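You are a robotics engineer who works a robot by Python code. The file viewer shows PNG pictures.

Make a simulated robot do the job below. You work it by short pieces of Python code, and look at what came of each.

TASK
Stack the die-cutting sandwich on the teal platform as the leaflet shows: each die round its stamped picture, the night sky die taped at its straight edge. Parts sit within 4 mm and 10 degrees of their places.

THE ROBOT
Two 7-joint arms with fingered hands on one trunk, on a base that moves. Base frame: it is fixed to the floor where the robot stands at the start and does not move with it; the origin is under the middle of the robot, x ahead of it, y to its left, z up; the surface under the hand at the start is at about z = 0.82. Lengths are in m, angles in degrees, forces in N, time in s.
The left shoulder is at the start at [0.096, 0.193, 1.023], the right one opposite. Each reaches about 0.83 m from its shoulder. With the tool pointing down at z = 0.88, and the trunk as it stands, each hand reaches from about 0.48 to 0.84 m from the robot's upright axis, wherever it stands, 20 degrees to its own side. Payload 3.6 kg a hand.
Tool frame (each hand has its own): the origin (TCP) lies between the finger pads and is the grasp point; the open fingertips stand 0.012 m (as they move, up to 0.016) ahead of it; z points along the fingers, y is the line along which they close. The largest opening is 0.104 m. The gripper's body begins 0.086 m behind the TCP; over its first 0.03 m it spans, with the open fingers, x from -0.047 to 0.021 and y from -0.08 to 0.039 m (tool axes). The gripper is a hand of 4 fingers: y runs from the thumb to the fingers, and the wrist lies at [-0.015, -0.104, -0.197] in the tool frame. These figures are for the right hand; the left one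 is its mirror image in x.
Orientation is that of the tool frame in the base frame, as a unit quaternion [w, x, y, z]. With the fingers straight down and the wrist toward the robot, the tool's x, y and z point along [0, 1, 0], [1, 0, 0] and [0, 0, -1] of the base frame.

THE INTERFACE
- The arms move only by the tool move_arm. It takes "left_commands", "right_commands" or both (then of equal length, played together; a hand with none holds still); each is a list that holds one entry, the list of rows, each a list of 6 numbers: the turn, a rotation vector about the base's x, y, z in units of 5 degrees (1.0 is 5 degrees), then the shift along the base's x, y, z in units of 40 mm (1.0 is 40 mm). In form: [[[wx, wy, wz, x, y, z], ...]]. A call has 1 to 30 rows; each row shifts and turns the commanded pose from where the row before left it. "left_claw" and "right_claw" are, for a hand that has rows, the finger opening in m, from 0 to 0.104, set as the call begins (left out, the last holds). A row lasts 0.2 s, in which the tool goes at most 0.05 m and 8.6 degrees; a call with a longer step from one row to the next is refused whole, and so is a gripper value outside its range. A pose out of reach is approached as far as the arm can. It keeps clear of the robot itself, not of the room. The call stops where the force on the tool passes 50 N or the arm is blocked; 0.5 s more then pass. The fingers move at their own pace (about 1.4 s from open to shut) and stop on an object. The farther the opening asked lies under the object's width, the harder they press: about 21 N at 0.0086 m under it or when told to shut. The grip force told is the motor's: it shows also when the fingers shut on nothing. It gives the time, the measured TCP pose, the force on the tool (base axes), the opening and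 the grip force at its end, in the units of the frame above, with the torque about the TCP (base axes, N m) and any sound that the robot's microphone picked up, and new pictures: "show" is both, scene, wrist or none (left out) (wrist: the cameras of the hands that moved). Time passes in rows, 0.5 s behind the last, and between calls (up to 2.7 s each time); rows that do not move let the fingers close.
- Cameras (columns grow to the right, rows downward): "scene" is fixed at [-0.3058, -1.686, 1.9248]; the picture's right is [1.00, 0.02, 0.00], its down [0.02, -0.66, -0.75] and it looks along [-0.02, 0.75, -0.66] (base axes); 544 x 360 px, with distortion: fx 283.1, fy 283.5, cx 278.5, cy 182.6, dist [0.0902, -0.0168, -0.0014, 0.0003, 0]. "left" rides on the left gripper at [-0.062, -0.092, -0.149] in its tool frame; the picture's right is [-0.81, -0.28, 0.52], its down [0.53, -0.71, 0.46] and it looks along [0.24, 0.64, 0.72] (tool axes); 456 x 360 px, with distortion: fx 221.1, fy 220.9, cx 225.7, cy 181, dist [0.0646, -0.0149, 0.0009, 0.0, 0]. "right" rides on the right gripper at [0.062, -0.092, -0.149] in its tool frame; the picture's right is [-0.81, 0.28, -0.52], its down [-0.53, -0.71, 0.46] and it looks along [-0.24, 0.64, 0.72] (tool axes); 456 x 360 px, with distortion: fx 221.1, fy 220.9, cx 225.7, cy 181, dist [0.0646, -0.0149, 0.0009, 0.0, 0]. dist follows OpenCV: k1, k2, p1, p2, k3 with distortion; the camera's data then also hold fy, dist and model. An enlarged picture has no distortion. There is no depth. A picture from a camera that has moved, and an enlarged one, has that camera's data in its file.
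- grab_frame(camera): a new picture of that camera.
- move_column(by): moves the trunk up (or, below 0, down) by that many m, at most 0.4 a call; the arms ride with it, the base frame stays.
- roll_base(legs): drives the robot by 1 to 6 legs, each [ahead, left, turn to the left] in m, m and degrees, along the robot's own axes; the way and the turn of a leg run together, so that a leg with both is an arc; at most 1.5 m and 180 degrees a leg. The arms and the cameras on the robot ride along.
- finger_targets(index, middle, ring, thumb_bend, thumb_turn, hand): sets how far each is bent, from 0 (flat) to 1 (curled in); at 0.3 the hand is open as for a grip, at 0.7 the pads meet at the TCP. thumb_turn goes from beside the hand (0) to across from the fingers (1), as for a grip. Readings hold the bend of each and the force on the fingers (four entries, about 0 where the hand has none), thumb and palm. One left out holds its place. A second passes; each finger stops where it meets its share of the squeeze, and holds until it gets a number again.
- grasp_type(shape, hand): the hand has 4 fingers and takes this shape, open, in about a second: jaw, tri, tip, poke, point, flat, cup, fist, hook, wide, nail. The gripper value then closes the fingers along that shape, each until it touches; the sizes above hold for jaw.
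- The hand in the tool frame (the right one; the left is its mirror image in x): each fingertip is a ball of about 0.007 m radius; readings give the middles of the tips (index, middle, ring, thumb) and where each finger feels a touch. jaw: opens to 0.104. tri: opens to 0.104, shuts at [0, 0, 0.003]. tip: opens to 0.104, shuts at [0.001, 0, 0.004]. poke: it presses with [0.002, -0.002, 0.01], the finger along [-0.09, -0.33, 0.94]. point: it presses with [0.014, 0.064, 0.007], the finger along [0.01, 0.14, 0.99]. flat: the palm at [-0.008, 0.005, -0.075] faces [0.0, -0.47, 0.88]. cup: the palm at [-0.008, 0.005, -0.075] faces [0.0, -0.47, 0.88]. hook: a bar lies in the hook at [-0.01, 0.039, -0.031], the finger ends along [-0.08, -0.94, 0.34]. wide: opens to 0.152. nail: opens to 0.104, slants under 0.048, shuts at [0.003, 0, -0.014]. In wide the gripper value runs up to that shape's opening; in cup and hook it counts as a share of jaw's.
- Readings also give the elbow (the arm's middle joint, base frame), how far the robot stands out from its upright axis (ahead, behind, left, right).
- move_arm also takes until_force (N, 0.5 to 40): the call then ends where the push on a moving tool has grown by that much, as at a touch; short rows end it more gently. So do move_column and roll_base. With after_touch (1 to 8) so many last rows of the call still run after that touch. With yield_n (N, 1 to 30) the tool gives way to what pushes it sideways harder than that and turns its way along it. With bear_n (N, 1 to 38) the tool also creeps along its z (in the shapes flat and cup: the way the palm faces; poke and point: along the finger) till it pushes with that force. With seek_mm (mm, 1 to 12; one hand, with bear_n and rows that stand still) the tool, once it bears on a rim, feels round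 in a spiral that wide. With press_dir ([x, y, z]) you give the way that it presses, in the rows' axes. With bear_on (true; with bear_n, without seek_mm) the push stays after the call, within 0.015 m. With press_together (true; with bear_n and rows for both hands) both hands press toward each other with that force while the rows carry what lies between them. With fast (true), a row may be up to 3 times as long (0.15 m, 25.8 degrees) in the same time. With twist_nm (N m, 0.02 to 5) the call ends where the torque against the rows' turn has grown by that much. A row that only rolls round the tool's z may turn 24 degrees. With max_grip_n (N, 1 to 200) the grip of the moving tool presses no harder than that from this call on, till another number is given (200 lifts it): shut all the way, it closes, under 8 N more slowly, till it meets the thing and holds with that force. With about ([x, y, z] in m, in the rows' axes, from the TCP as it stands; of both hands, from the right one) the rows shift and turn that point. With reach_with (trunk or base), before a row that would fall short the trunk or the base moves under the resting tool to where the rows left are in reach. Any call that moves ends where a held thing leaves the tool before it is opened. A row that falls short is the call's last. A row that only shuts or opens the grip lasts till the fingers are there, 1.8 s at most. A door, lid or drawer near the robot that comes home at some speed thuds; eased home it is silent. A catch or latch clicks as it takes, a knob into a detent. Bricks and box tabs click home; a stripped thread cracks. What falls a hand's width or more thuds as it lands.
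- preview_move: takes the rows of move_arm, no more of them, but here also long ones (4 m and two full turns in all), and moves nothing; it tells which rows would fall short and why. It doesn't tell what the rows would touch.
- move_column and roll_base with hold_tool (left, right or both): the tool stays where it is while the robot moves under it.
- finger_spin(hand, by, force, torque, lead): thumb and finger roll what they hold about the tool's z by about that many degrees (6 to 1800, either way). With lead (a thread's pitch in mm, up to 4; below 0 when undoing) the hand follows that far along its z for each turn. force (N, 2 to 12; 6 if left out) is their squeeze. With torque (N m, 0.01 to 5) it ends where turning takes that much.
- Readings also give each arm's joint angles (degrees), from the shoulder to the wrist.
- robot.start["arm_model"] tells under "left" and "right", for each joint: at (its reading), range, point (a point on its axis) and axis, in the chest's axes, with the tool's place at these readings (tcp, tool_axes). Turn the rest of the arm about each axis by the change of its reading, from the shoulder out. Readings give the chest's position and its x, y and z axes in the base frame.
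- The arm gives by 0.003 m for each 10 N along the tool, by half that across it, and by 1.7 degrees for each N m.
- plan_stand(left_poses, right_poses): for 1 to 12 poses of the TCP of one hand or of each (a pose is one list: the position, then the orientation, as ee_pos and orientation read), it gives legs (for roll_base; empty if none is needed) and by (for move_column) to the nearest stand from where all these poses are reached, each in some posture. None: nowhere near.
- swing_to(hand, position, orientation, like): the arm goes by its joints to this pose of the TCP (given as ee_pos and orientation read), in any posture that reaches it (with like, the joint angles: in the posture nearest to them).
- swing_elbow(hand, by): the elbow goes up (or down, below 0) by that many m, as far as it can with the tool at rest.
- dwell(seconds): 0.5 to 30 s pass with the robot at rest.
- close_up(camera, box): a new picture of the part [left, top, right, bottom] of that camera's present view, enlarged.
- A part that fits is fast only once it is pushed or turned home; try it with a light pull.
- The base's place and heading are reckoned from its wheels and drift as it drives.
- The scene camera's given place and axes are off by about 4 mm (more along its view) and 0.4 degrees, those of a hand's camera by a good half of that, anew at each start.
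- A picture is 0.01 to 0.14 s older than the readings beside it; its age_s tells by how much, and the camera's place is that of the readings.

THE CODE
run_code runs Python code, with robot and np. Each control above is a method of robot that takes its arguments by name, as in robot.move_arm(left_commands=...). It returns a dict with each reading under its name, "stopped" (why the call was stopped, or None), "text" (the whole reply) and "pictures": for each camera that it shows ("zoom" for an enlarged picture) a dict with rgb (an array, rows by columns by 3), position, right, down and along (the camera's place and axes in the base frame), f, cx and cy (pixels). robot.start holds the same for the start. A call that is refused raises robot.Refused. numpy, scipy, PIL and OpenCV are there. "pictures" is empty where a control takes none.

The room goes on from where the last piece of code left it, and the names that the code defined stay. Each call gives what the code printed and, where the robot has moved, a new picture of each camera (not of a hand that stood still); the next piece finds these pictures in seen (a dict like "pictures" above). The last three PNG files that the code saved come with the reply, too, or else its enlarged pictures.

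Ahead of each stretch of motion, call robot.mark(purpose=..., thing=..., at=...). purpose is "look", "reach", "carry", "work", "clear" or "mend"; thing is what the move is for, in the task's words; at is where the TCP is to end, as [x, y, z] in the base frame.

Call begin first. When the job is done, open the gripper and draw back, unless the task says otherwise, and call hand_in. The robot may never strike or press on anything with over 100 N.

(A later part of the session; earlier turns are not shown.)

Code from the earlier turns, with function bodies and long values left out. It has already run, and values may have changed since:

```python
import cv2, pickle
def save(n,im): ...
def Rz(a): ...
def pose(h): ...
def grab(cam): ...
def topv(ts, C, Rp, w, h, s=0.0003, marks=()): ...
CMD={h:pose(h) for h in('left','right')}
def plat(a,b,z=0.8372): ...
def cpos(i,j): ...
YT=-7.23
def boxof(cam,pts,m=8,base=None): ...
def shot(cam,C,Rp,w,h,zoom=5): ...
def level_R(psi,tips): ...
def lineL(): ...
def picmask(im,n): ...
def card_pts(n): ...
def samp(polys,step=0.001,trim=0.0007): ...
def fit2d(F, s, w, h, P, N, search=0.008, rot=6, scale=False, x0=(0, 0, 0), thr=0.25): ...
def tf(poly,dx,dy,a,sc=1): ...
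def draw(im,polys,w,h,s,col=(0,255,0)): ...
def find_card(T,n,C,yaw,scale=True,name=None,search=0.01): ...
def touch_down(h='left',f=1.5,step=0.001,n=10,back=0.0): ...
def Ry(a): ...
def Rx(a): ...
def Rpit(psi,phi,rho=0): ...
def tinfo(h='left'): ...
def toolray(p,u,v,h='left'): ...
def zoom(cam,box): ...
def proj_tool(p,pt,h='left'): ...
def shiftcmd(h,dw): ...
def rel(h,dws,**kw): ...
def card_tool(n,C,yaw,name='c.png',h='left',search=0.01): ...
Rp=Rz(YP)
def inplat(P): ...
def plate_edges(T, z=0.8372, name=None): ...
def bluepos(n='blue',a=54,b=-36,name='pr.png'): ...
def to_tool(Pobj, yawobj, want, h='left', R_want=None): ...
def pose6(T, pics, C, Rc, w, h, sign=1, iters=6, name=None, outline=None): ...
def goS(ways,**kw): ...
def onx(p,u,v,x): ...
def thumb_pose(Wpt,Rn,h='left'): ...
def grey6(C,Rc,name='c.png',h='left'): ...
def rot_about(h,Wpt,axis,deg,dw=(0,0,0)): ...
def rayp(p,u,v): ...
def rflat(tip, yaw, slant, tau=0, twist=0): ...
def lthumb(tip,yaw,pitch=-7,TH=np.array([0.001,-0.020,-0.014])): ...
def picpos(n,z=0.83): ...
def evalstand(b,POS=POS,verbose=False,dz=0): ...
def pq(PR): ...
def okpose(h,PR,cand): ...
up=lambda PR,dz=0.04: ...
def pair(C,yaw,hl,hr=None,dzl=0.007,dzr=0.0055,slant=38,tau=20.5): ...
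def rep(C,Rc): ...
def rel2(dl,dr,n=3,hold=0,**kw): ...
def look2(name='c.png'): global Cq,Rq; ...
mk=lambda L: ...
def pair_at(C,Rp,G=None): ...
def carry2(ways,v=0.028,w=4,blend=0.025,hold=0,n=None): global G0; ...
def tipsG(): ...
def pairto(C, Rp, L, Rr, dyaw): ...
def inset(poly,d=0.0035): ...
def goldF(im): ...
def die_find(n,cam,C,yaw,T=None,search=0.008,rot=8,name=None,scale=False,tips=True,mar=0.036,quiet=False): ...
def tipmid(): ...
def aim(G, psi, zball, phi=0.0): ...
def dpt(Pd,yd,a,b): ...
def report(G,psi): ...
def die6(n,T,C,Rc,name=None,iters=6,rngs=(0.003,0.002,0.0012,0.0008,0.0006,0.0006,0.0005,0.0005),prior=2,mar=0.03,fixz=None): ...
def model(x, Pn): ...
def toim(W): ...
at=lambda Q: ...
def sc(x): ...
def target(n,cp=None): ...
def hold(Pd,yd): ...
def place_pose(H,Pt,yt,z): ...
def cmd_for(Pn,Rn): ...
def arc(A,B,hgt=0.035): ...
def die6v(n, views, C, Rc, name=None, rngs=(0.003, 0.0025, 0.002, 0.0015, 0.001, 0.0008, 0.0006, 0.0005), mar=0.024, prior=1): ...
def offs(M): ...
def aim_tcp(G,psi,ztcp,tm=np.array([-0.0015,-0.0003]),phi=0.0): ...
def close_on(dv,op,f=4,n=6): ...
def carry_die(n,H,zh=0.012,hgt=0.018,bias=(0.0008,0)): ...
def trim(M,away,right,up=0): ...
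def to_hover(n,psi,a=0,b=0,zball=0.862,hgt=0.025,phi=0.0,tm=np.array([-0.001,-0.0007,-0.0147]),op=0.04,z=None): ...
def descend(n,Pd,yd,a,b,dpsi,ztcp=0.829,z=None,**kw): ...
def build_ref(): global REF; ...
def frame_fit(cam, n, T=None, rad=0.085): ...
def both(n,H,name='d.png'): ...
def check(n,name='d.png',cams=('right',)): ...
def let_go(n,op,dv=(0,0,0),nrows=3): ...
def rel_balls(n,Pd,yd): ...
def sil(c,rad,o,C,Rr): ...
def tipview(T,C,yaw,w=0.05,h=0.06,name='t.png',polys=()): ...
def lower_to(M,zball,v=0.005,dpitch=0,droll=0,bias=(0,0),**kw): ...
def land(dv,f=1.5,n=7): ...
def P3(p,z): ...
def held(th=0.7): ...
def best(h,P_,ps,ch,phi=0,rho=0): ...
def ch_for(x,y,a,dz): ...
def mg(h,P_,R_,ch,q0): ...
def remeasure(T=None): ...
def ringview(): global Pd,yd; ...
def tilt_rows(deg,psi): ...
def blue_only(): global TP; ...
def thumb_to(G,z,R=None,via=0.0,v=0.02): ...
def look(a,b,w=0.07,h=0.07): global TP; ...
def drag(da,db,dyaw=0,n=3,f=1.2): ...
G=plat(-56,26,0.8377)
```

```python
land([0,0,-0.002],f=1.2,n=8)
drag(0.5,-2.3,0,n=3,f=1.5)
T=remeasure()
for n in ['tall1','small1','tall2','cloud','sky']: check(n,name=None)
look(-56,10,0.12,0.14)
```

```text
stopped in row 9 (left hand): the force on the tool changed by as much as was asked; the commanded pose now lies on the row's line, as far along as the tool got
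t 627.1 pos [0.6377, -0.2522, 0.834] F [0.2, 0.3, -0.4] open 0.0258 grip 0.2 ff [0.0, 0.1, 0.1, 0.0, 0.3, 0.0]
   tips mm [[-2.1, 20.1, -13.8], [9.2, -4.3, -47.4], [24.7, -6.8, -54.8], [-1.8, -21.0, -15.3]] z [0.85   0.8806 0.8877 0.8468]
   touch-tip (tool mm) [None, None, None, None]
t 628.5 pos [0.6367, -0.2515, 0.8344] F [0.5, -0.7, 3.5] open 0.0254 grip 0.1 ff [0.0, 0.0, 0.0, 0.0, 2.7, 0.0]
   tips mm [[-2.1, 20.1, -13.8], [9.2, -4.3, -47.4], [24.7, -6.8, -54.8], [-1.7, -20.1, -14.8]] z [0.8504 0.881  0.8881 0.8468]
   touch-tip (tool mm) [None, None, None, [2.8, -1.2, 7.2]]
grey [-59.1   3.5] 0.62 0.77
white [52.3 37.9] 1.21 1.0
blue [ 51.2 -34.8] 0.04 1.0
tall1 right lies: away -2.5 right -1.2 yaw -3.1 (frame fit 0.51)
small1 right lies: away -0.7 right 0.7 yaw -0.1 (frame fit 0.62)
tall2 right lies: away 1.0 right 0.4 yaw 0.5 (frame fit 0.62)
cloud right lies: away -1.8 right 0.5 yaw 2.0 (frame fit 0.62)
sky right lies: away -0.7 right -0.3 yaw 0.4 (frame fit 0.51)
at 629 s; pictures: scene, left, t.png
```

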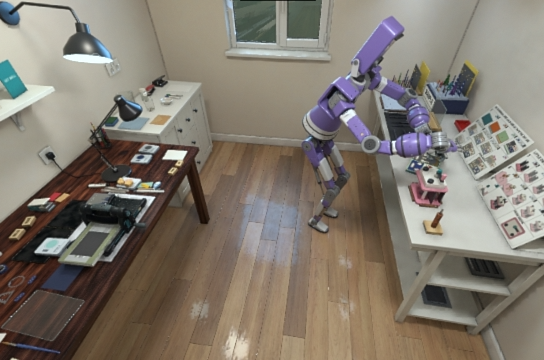

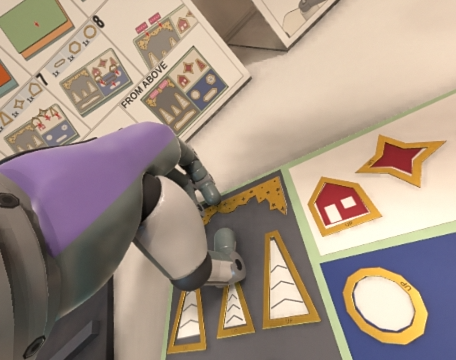

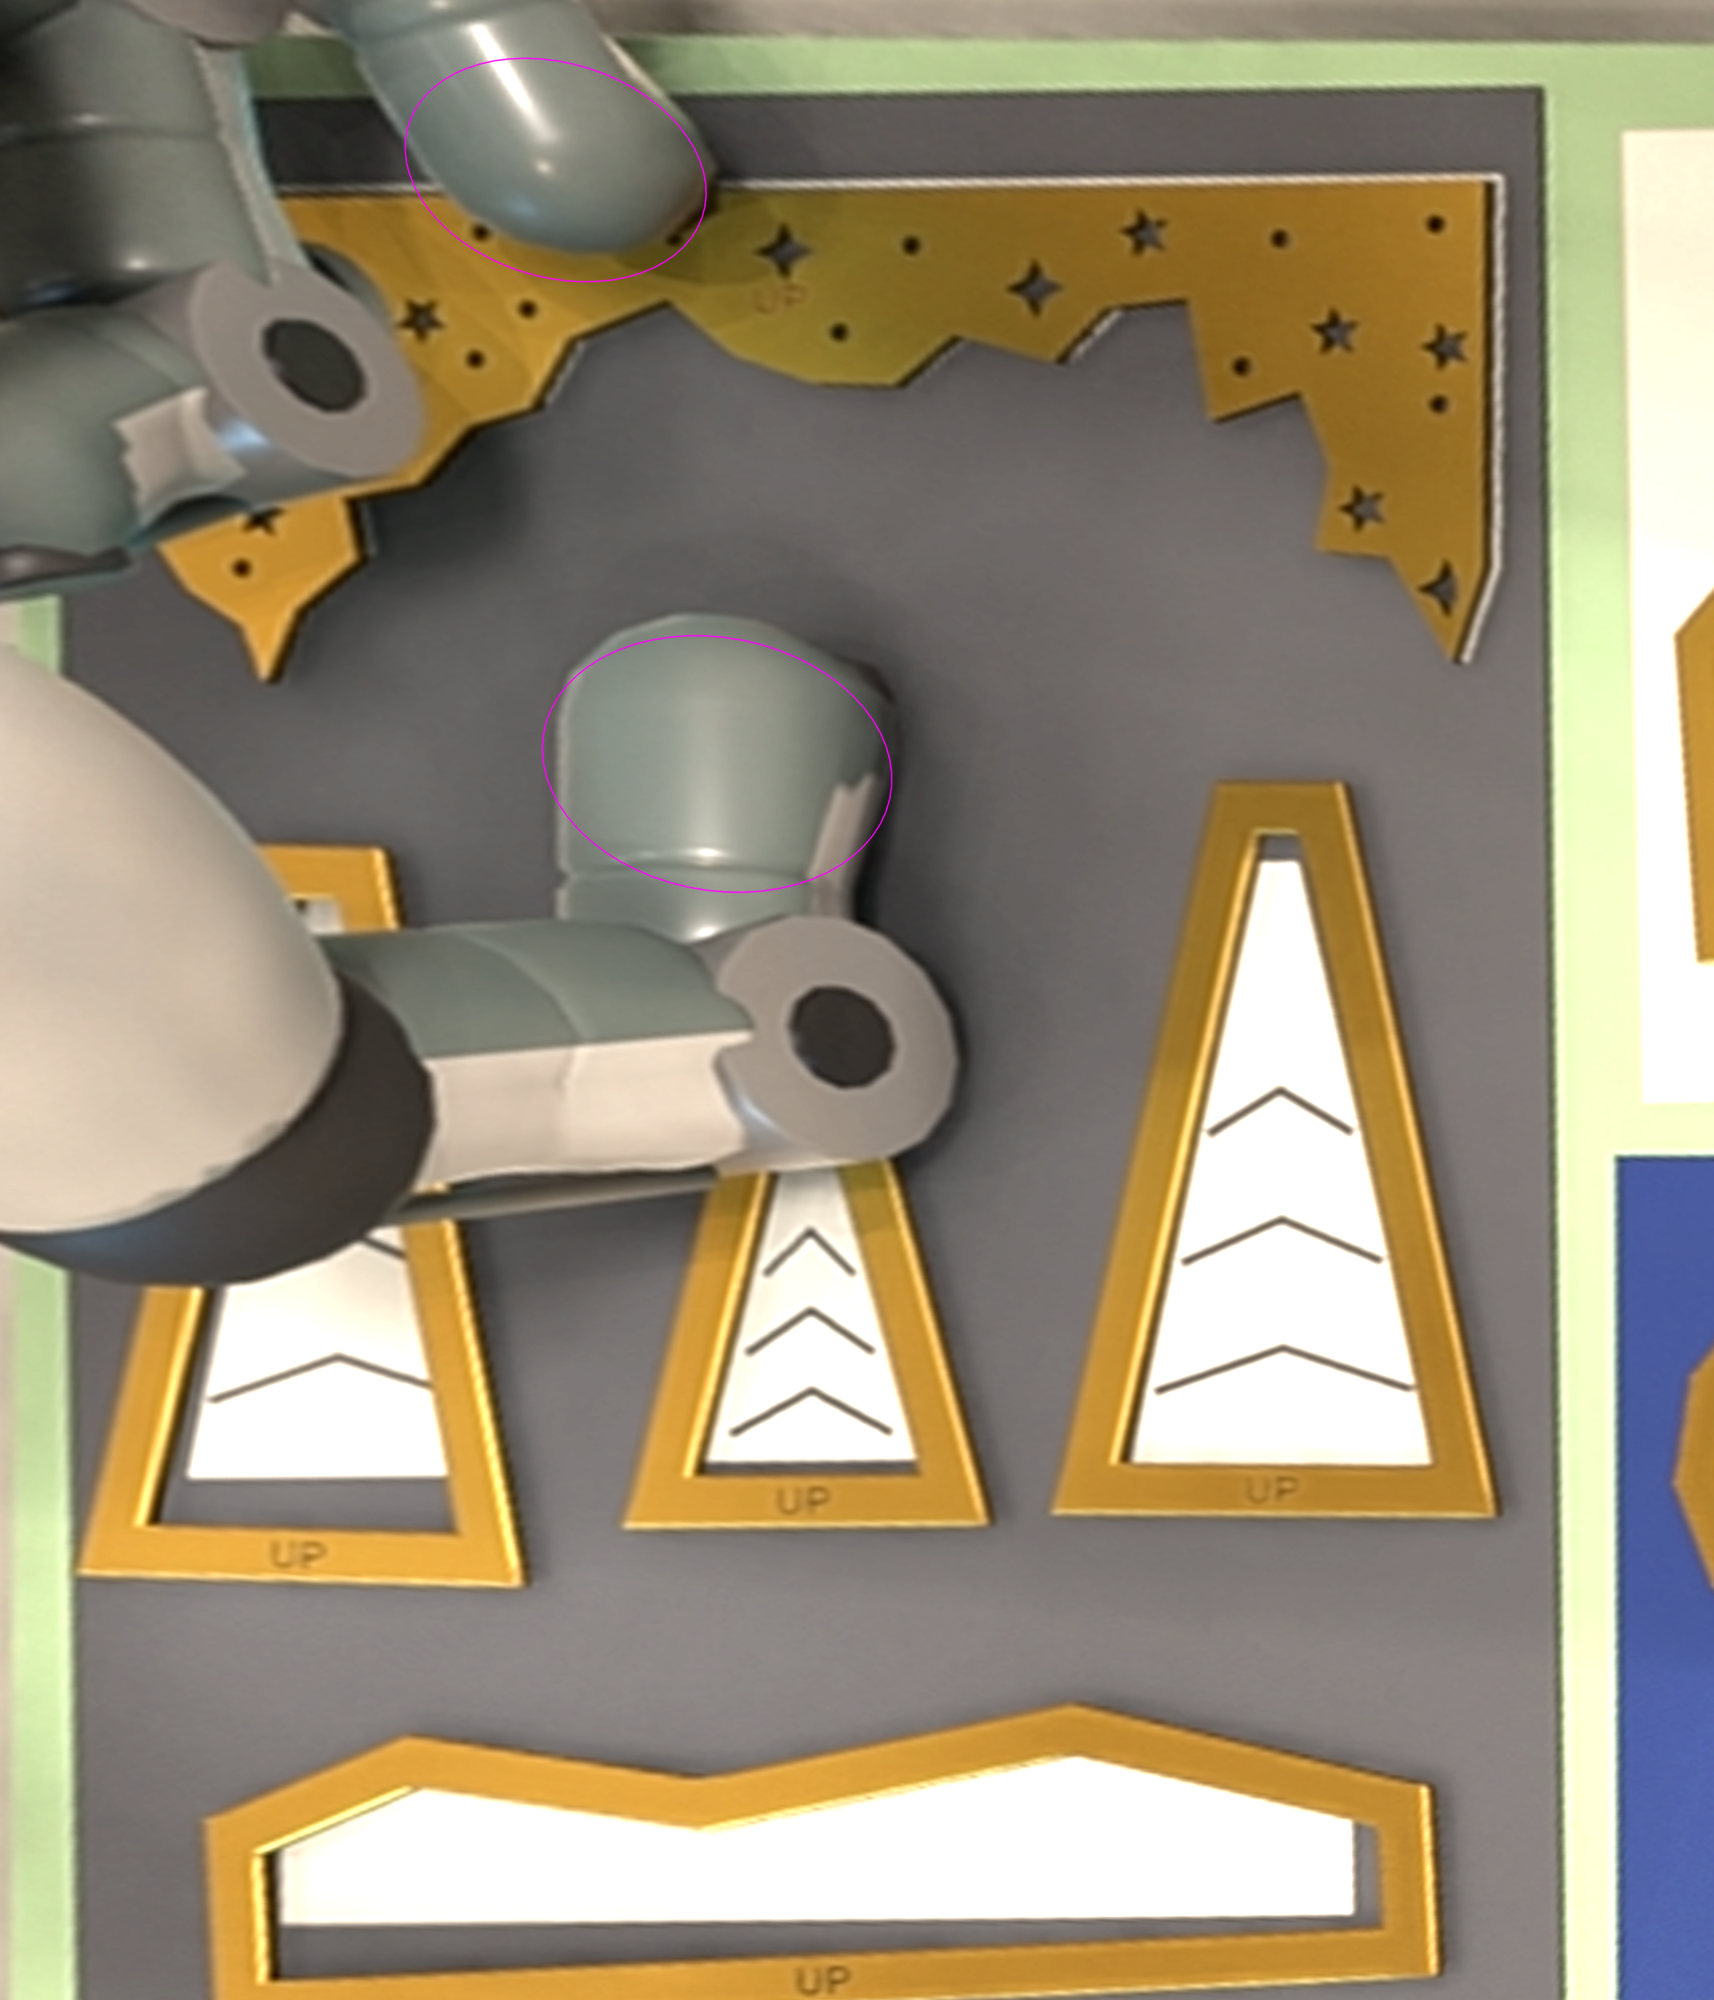

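```python
z=robot.close_up(camera='left',box=[180,205,285,300])
z2=zoom('right',boxof('right',[plat(-75,35,0.8377),plat(-40,-5,0.8377),plat(-75,-5,0.86),plat(-40,35,0.86)],4)) if False else None
```

```text
at 629 s; pictures: 5520_zoom.png
```

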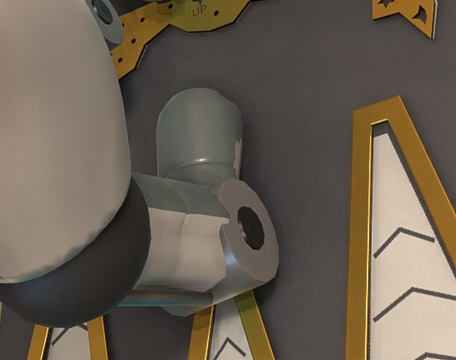

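```python
r=rel('left',[[0,0,0.004],Rp@np.array([0.005,0,0])+[0,0,0.001],Rp@np.array([0.005,0,0])+[0,0,-0.001]])
land([0,0,-0.0015],f=1.2,n=8)
drag(0.5,-2.6,0,n=3,f=1.5)
T=remeasure()
for n in ['tall1','small1','tall2','cloud','sky']: check(n,name=None)
TP=shot('right',plat(-56,10,0.8377),Rp,0.13,0.16,zoom=6);save('t.png',topv(TP,plat(-56,5,0.8377),Rp,0.13,0.16,0.00015))
```

```text
stopped in row 5 (left hand): the force on the tool changed by as much as was asked; the commanded pose now lies on the row's line, as far along as the tool got
t 631.3 pos [0.6437, -0.255, 0.8328] F [-0.3, 0.6, 0.9] open 0.0259 grip 0.0 ff [0.0, 0.0, 0.0, 0.0, 0.2, 0.0]
   tips mm [[-2.1, 20.1, -13.8], [9.2, -4.3, -47.4], [24.7, -6.8, -54.8], [-2.0, -21.1, -15.3]] z [0.8488 0.8794 0.8865 0.8456]
   touch-tip (tool mm) [None, None, None, None]
t 632.7 pos [0.6434, -0.2553, 0.8332] F [0.2, -0.6, 2.9] open 0.0257 grip 0.1 ff [0.0, 0.0, 0.0, 0.1, 2.8, 0.0]
   tips mm [[-2.1, 20.1, -13.8], [9.2, -4.3, -47.4], [24.7, -6.8, -54.8], [-1.5, -18.3, -14.7]] z [0.8492 0.8798 0.8869 0.8457]
   touch-tip (tool mm) [None, None, None, [2.9, -3.3, 7.1]]
grey [-59.2   3.5] 0.58 0.78
white [52.3 38.1] 1.22 1.0
blue [ 51.2 -34.8] 0.0 1.0
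tall1 right lies: away -2.7 right -1.4 yaw -1.8 (frame fit 0.50)
small1 right lies: away -1.4 right -0.3 yaw -0.3 (frame fit 0.62)
tall2 right lies: away 1.0 right 0.7 yaw -0.1 (frame fit 0.64)
cloud right lies: away -1.8 right 0.6 yaw 2.0 (frame fit 0.63)
sky right lies: away -0.6 right -0.3 yaw 0.3 (frame fit 0.52)
at 633 s; pictures: scene, left, t.png
```

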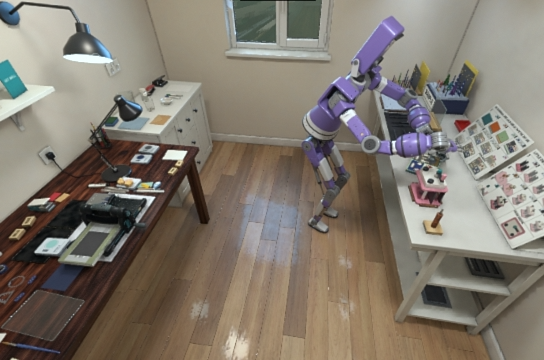

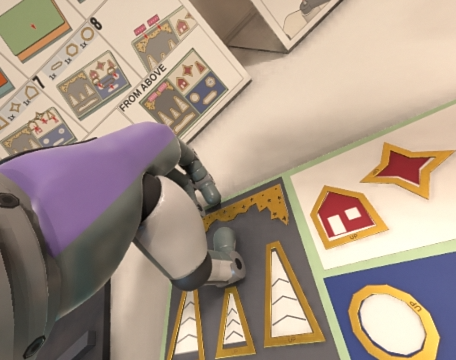

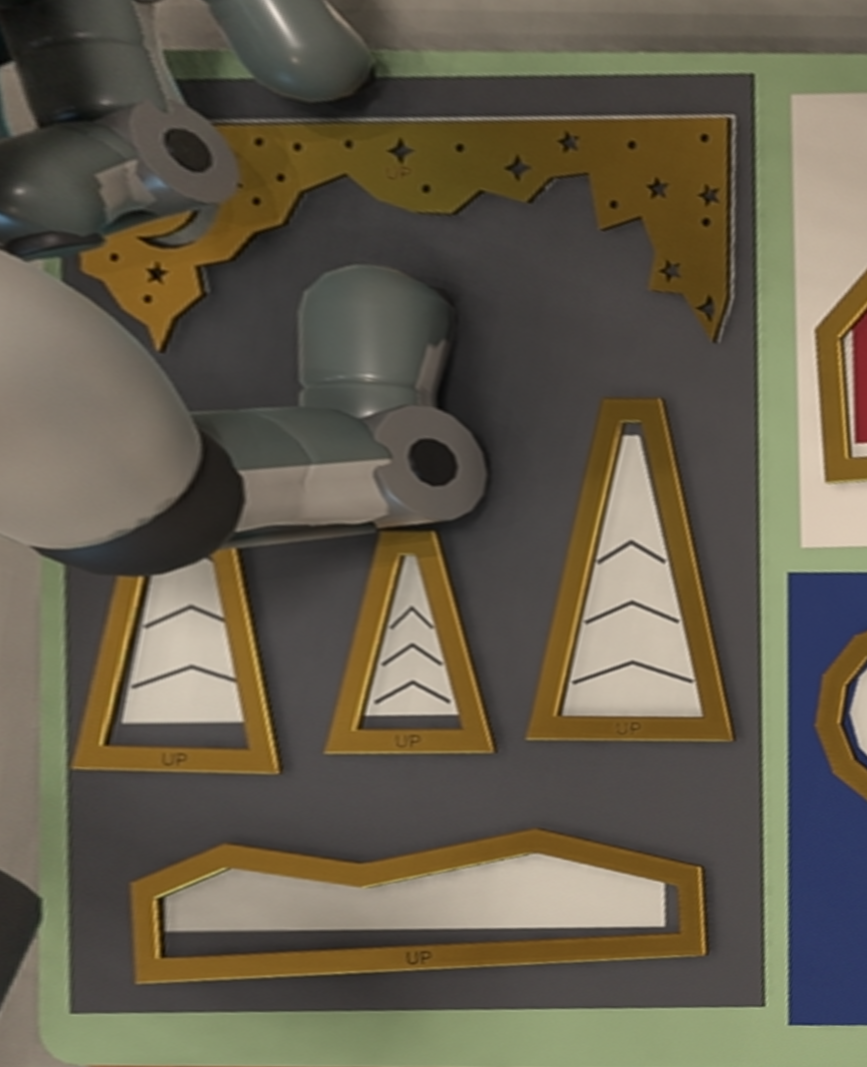

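```python
r=rel('left',[Rp@np.array([-0.0007,-0.0002,0])]*2+[[0,0,0]]*2,bear_n=1.2);CMD['left']=(pose('left')[0],CMD['left'][1]);tinfo()
T=remeasure()
TP=shot('right',plat(-56,10,0.8377),Rp,0.13,0.16,zoom=6);save('t.png',topv(TP,plat(-56,5,0.8377),Rp,0.13,0.16,0.00015))
```

```text
t 633.7 pos [0.6403, -0.2559, 0.8342] F [-0.2, 0.3, 1.0] open 0.0262 grip 0.1 ff [0.1, 0.0, 0.0, 0.1, 1.3, 0.0]
   tips mm [[-2.1, 20.1, -13.8], [9.2, -4.3, -47.4], [24.7, -6.8, -54.8], [-2.0, -21.1, -15.2]] z [0.8501 0.8808 0.8879 0.847 ]
   touch-tip (tool mm) [None, None, None, [3.0, -1.6, 9.4]]
grey [-58.8   2.3] 0.55 0.78
white [52.3 37.9] 1.25 1.0
blue [ 51.3 -34.8] 0.05 1.0
at 634 s; pictures: scene, t.png
```

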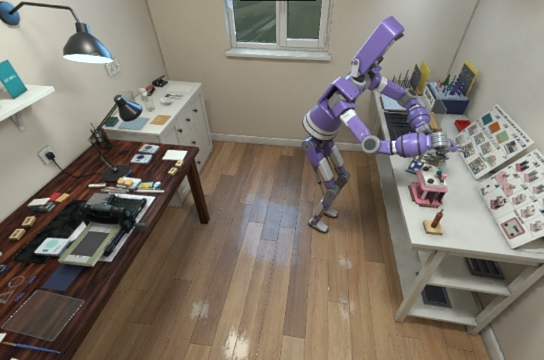

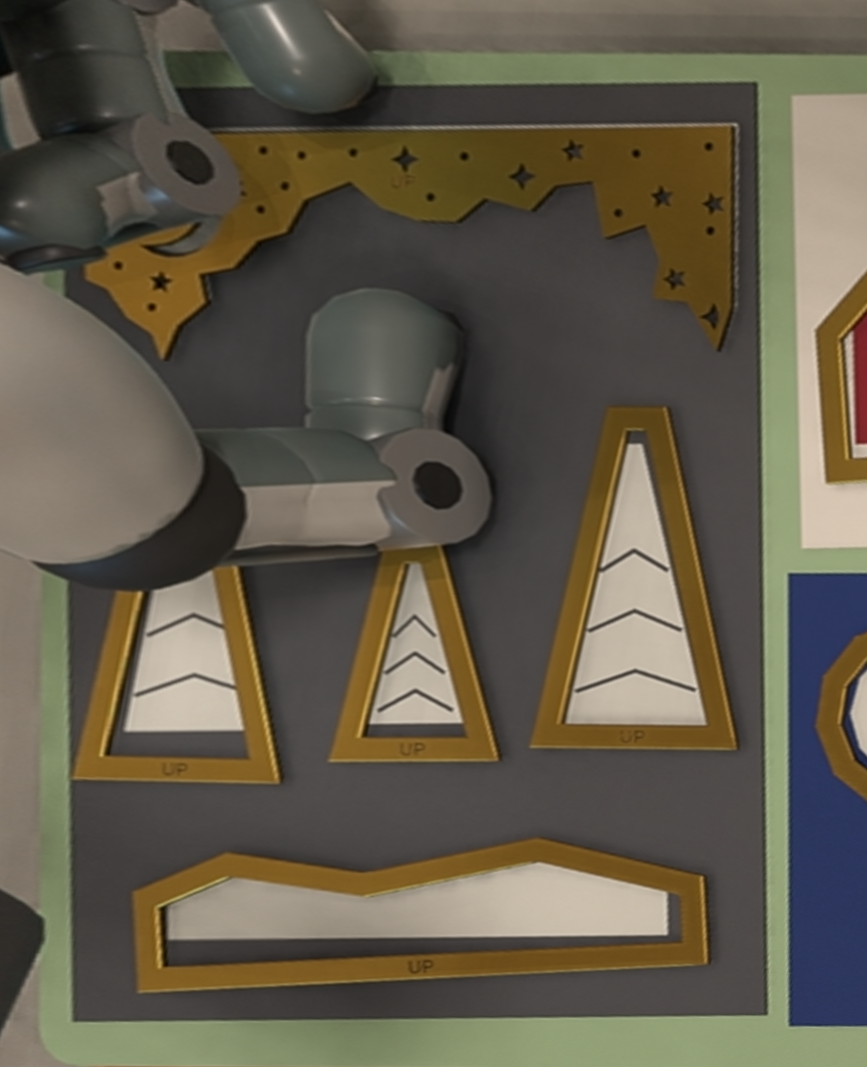

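```python
G=plat(-90.5,-29.5,0.8384)
robot.mark(purpose='work',thing='tall tree die',at=[float(G[0])+0.02,float(G[1])-0.003,0.834])
R=pose('left')[1];R2=Rz(-21)@Ry(1.5)@Rz(21)@R
thumb_to(G,0.8515,R=R2,via=0.008)
look(-88,-25,0.07,0.09)
```

```text
left rows 7 err mm [ 1.1  0.8 -2.9] deg [-0.07  0.25 -0.13]
thumb [-92.2 -29.8] z [0.851  0.8487]
at 636 s; pictures: scene, left, t.png
```

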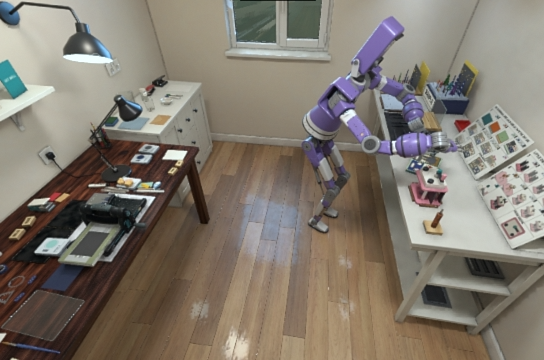

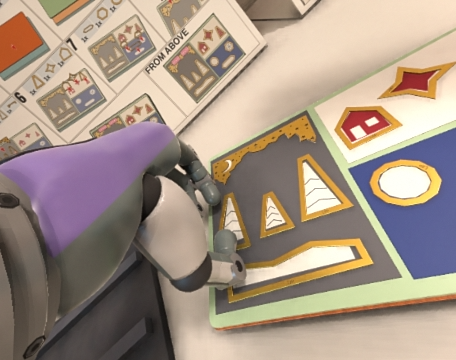

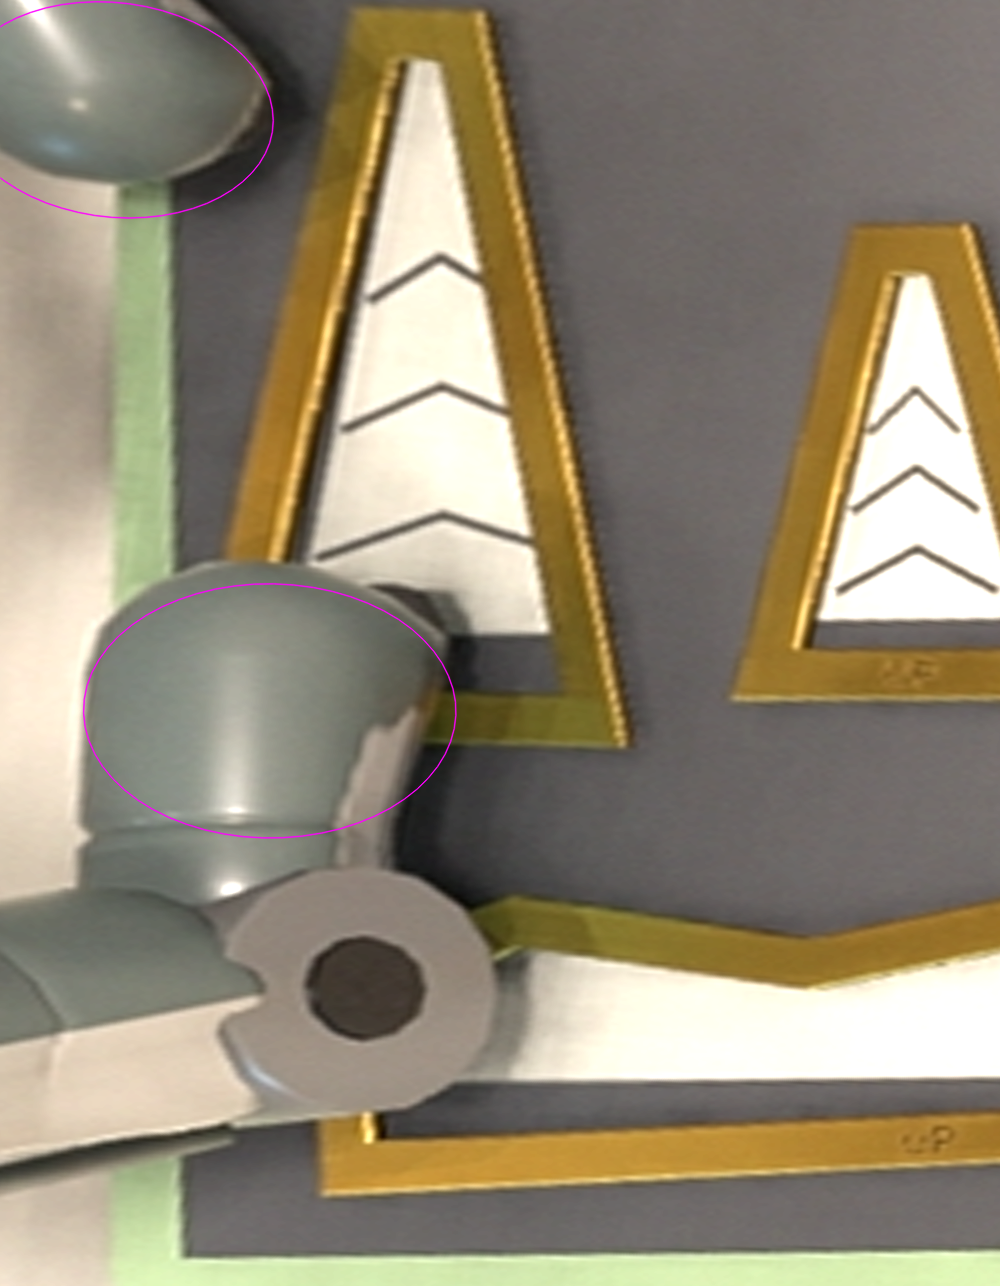

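```python
land([0,0,-0.001],f=1.2,n=8)
drag(1.2,3.2,0,n=3,f=1.3)
for n in ['tall1','cloud']: check(n,name=None)
look(-80,-22,0.08,0.10)
```

```text
stopped in row 8 (left hand): the force on the tool changed by as much as was asked; the commanded pose now lies on the row's line, as far along as the tool got
t 637.6 pos [0.6089, -0.1924, 0.8338] F [-0.3, 0.4, 0.7] open 0.0258 grip 0.1 ff [0.1, 0.0, 0.0, 0.0, 1.0, 0.0]
   tips mm [[-2.1, 20.1, -13.8], [9.2, -4.3, -47.4], [24.7, -6.8, -54.8], [-2.0, -21.1, -15.2]] z [0.8494 0.8806 0.8877 0.8471]
   touch-tip (tool mm) [None, None, None, [4.3, -1.8, 8.2]]
t 639.3 pos [0.6118, -0.1962, 0.8342] F [0.0, 0.5, 1.1] open 0.027 grip 0.1 ff [0.1, 0.0, 0.1, 0.0, 0.5, 0.0]
   tips mm [[-2.1, 20.1, -13.8], [9.2, -4.3, -47.4], [24.7, -6.8, -54.8], [-1.7, -21.6, -16.3]] z [0.8498 0.881  0.8881 0.8485]
   touch-tip (tool mm) [None, None, None, [3.4, -0.8, 8.9]]
tall1 right lies: away -0.3 right -0.0 yaw -1.2 (frame fit 0.44)
cloud right lies: away -1.9 right 0.4 yaw 2.3 (frame fit 0.58)
at 639 s; pictures: scene, left, t.png
```

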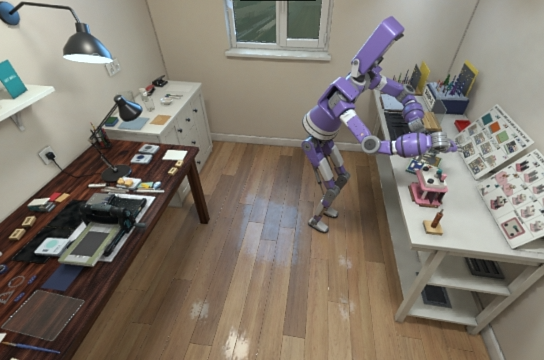

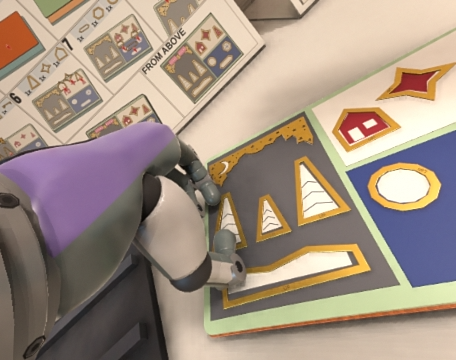

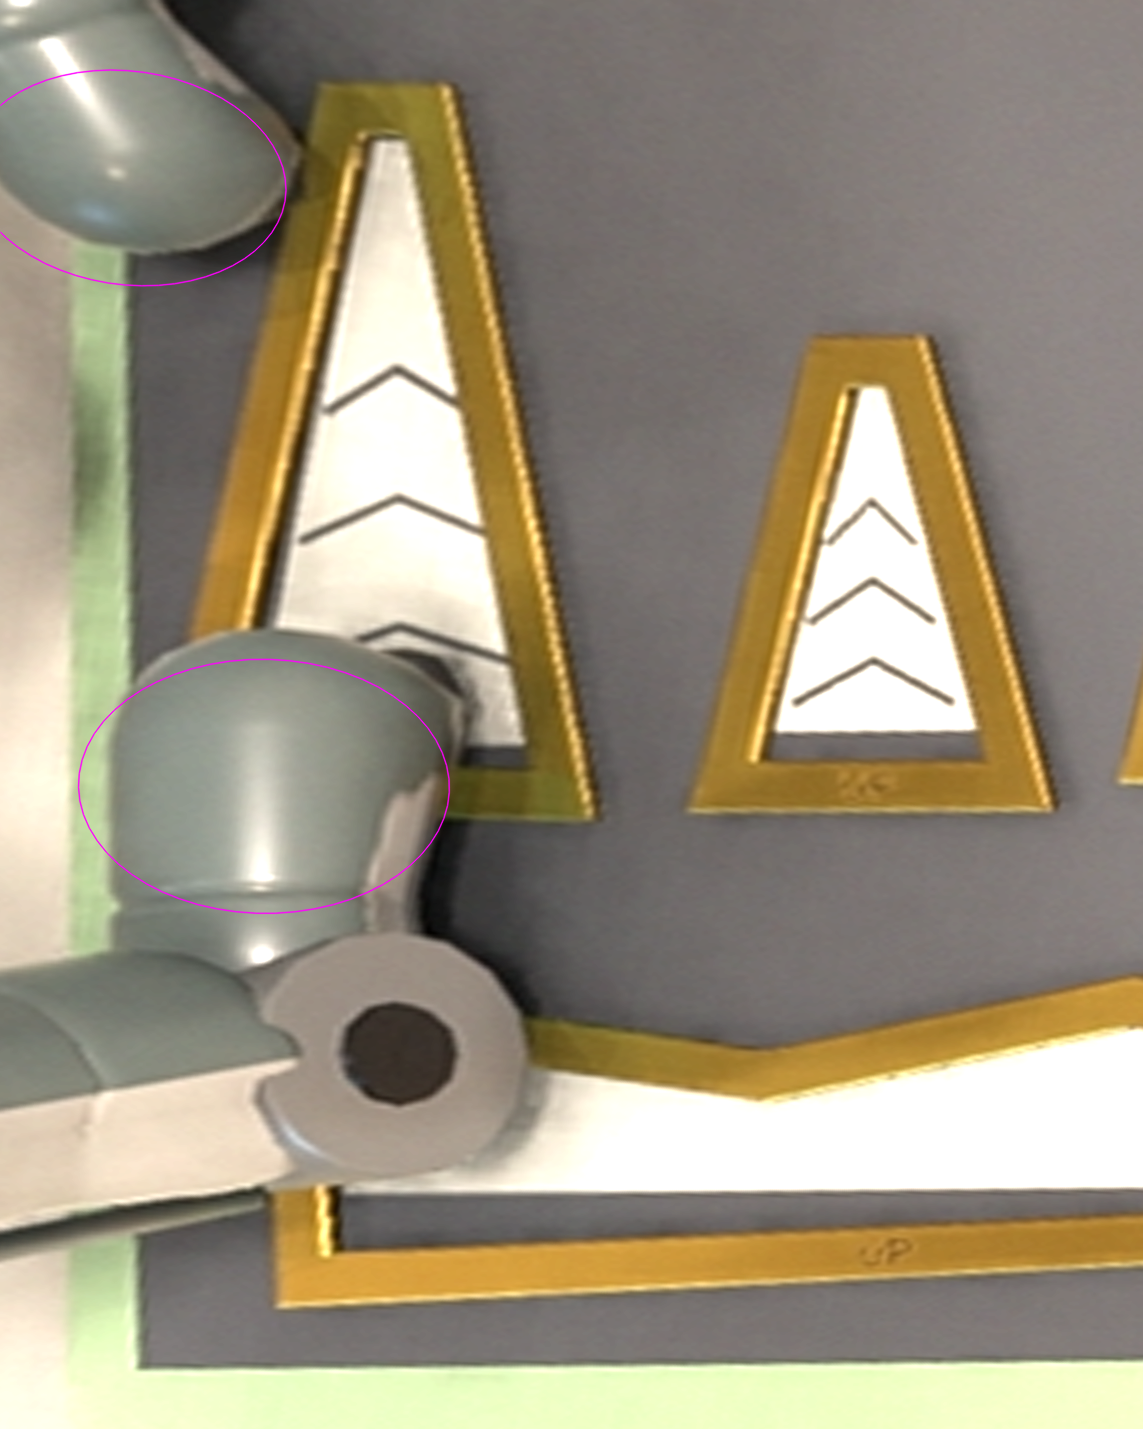

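```python
G=plat(-77,-60.5,0.8384)
robot.mark(purpose='work',thing='cloud die',at=[float(G[0])+0.02,float(G[1])-0.003,0.834])
R=pose('left')[1];R2=Rz(-21)@Ry(-1.5)@Rz(21)@R
thumb_to(G,0.852,R=R2,via=0.007)
look(-72,-45,0.08,0.08)
```

```text
left rows 5 err mm [-0.5  1.  -1.4] deg [-0.27  0.3  -0.33]
thumb [-78.4 -62. ] z [0.8542 0.8508]
at 641 s; pictures: scene, left, t.png
```

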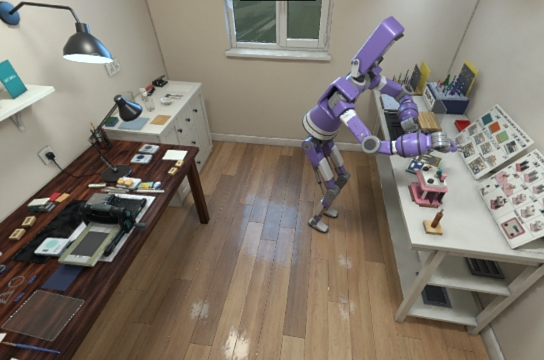

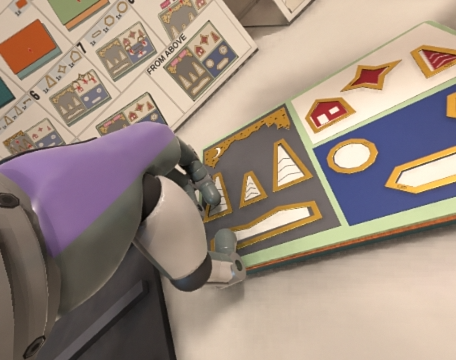

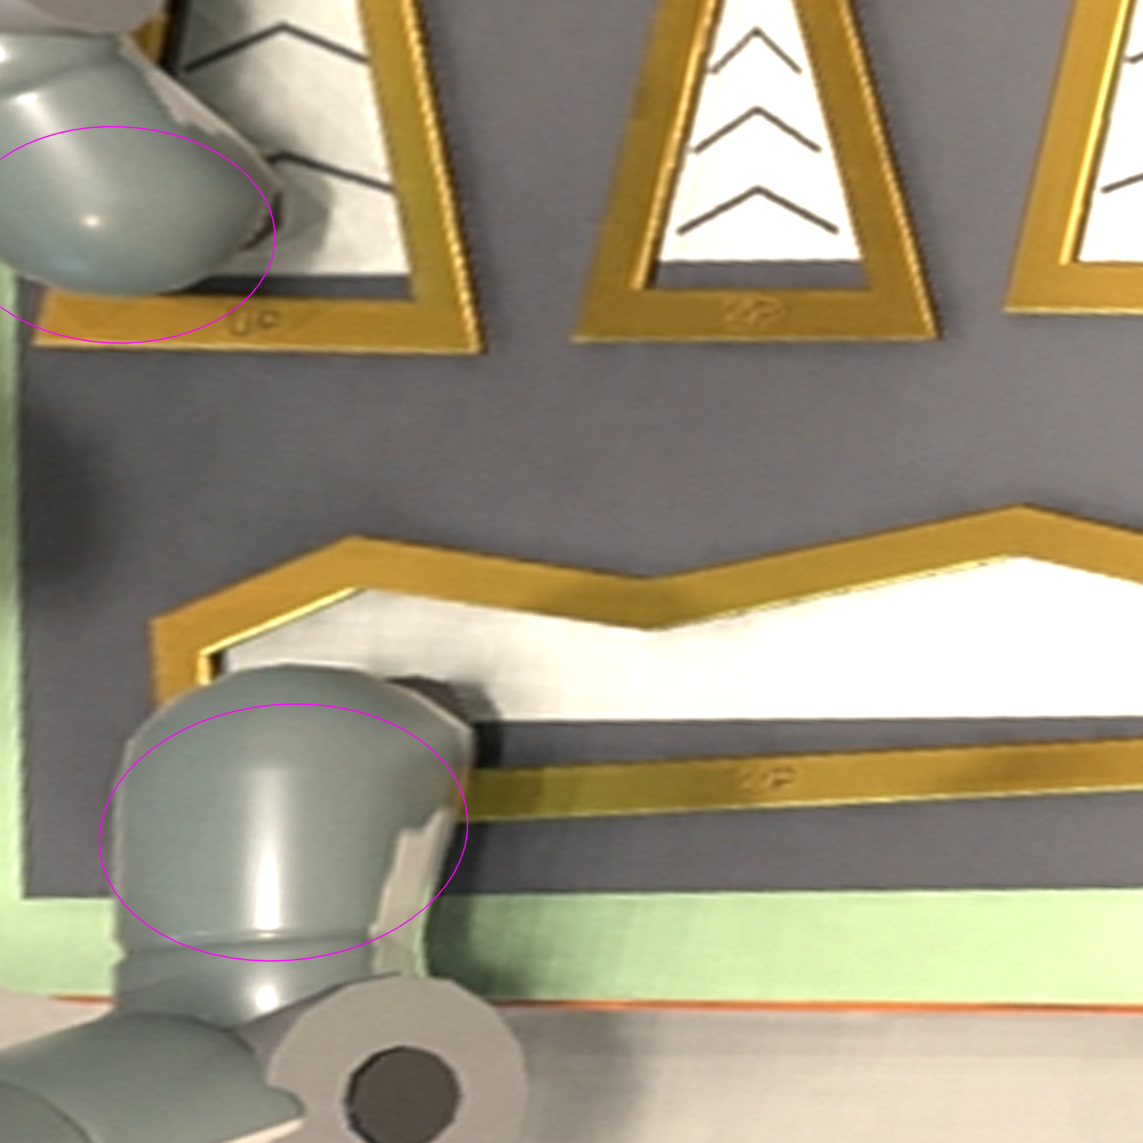

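```python
land(Rp@np.array([0.001,0,0])+[0,0,-0.0015],f=1.2,n=8)
drag(-0.4,2.6,0,n=3,f=1.3)
for n in ['cloud']: check(n,name=None)
look(-60,-45,0.11,0.08)
```

```text
stopped in row 6 (left hand): the force on the tool changed by as much as was asked; the commanded pose now lies on the row's line, as far along as the tool got
t 642.4 pos [0.5772, -0.1867, 0.8344] F [1.2, 0.7, 0.3] open 0.0264 grip 0.1 ff [0.0, 0.0, 0.0, 0.0, 0.2, 0.1]
   tips mm [[-2.1, 20.1, -13.8], [9.2, -4.3, -47.4], [24.7, -6.8, -54.8], [-1.8, -20.8, -15.2]] z [0.8505 0.8809 0.8879 0.8471]
   touch-tip (tool mm) [None, None, None, None]
t 643.8 pos [0.5796, -0.1893, 0.8357] F [0.5, 1.1, 1.8] open 0.0255 grip 0.1 ff [0.0, 0.0, 0.0, 0.0, 1.6, 0.1]
   tips mm [[-2.1, 20.1, -13.8], [9.2, -4.3, -47.4], [24.7, -6.8, -54.8], [-3.5, -19.8, -14.5]] z [0.8518 0.8822 0.8892 0.8478]
   touch-tip (tool mm) [None, None, None, [5.0, -3.4, 8.0]]
cloud right lies: away 0.6 right 1.2 yaw 2.4 (frame fit 0.58)
at 644 s; pictures: scene, left, t.png
```

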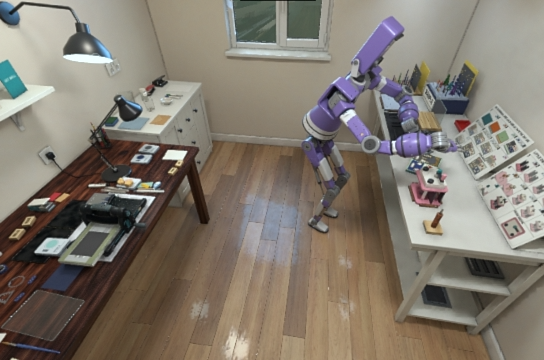

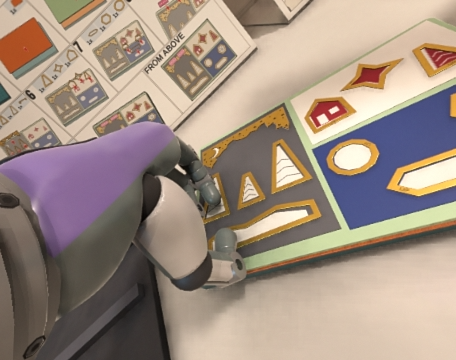

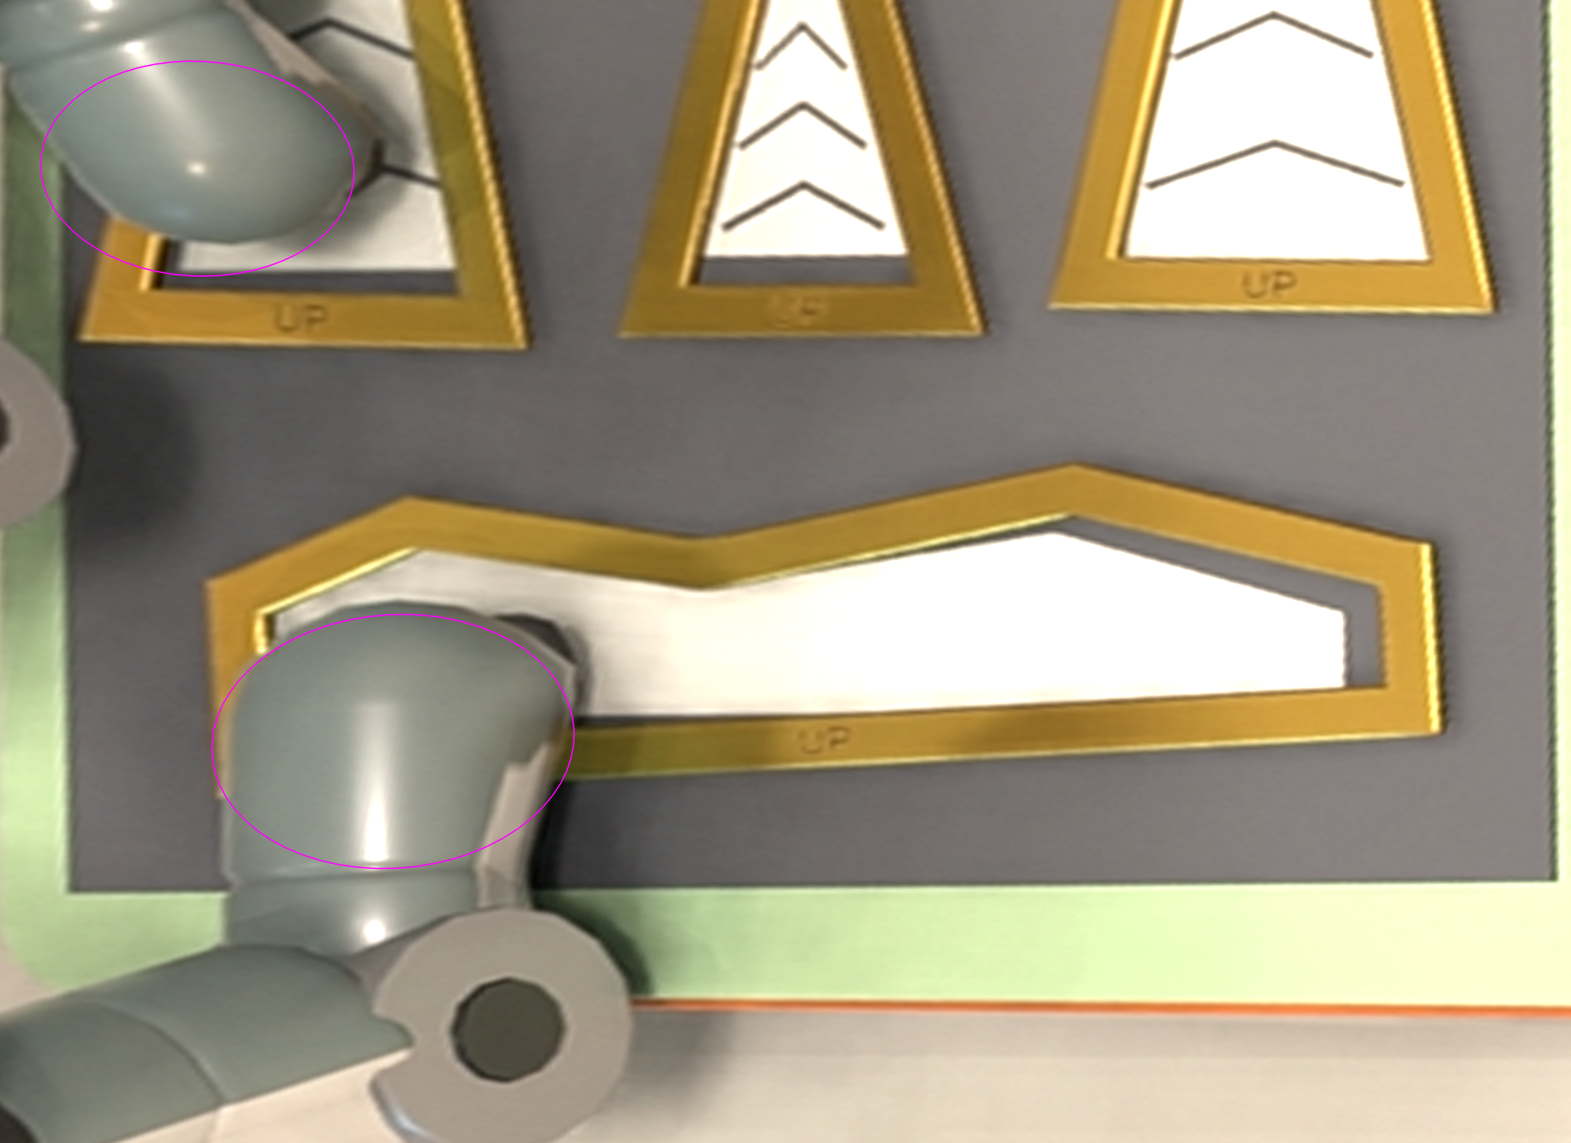

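```python
g=grab('right');save('r.png',cv2.resize(g['rgb'],None,fx=2,fy=2))
Rt=Rz(YT)
T=shot('right',np.array([0.752,-0.074,0.8615]),Rt,0.11,0.08,zoom=6)
save('a.png',topv(T,np.array([0.752,-0.074,0.8615]),Rt,0.11,0.08,0.00012))
save('b.png',cv2.resize(T[0]['rgb'],None,fx=2,fy=2,interpolation=cv2.INTER_CUBIC));print(len(T))
```

```text
1
at 644 s; pictures: r.png, a.png, b.png
```

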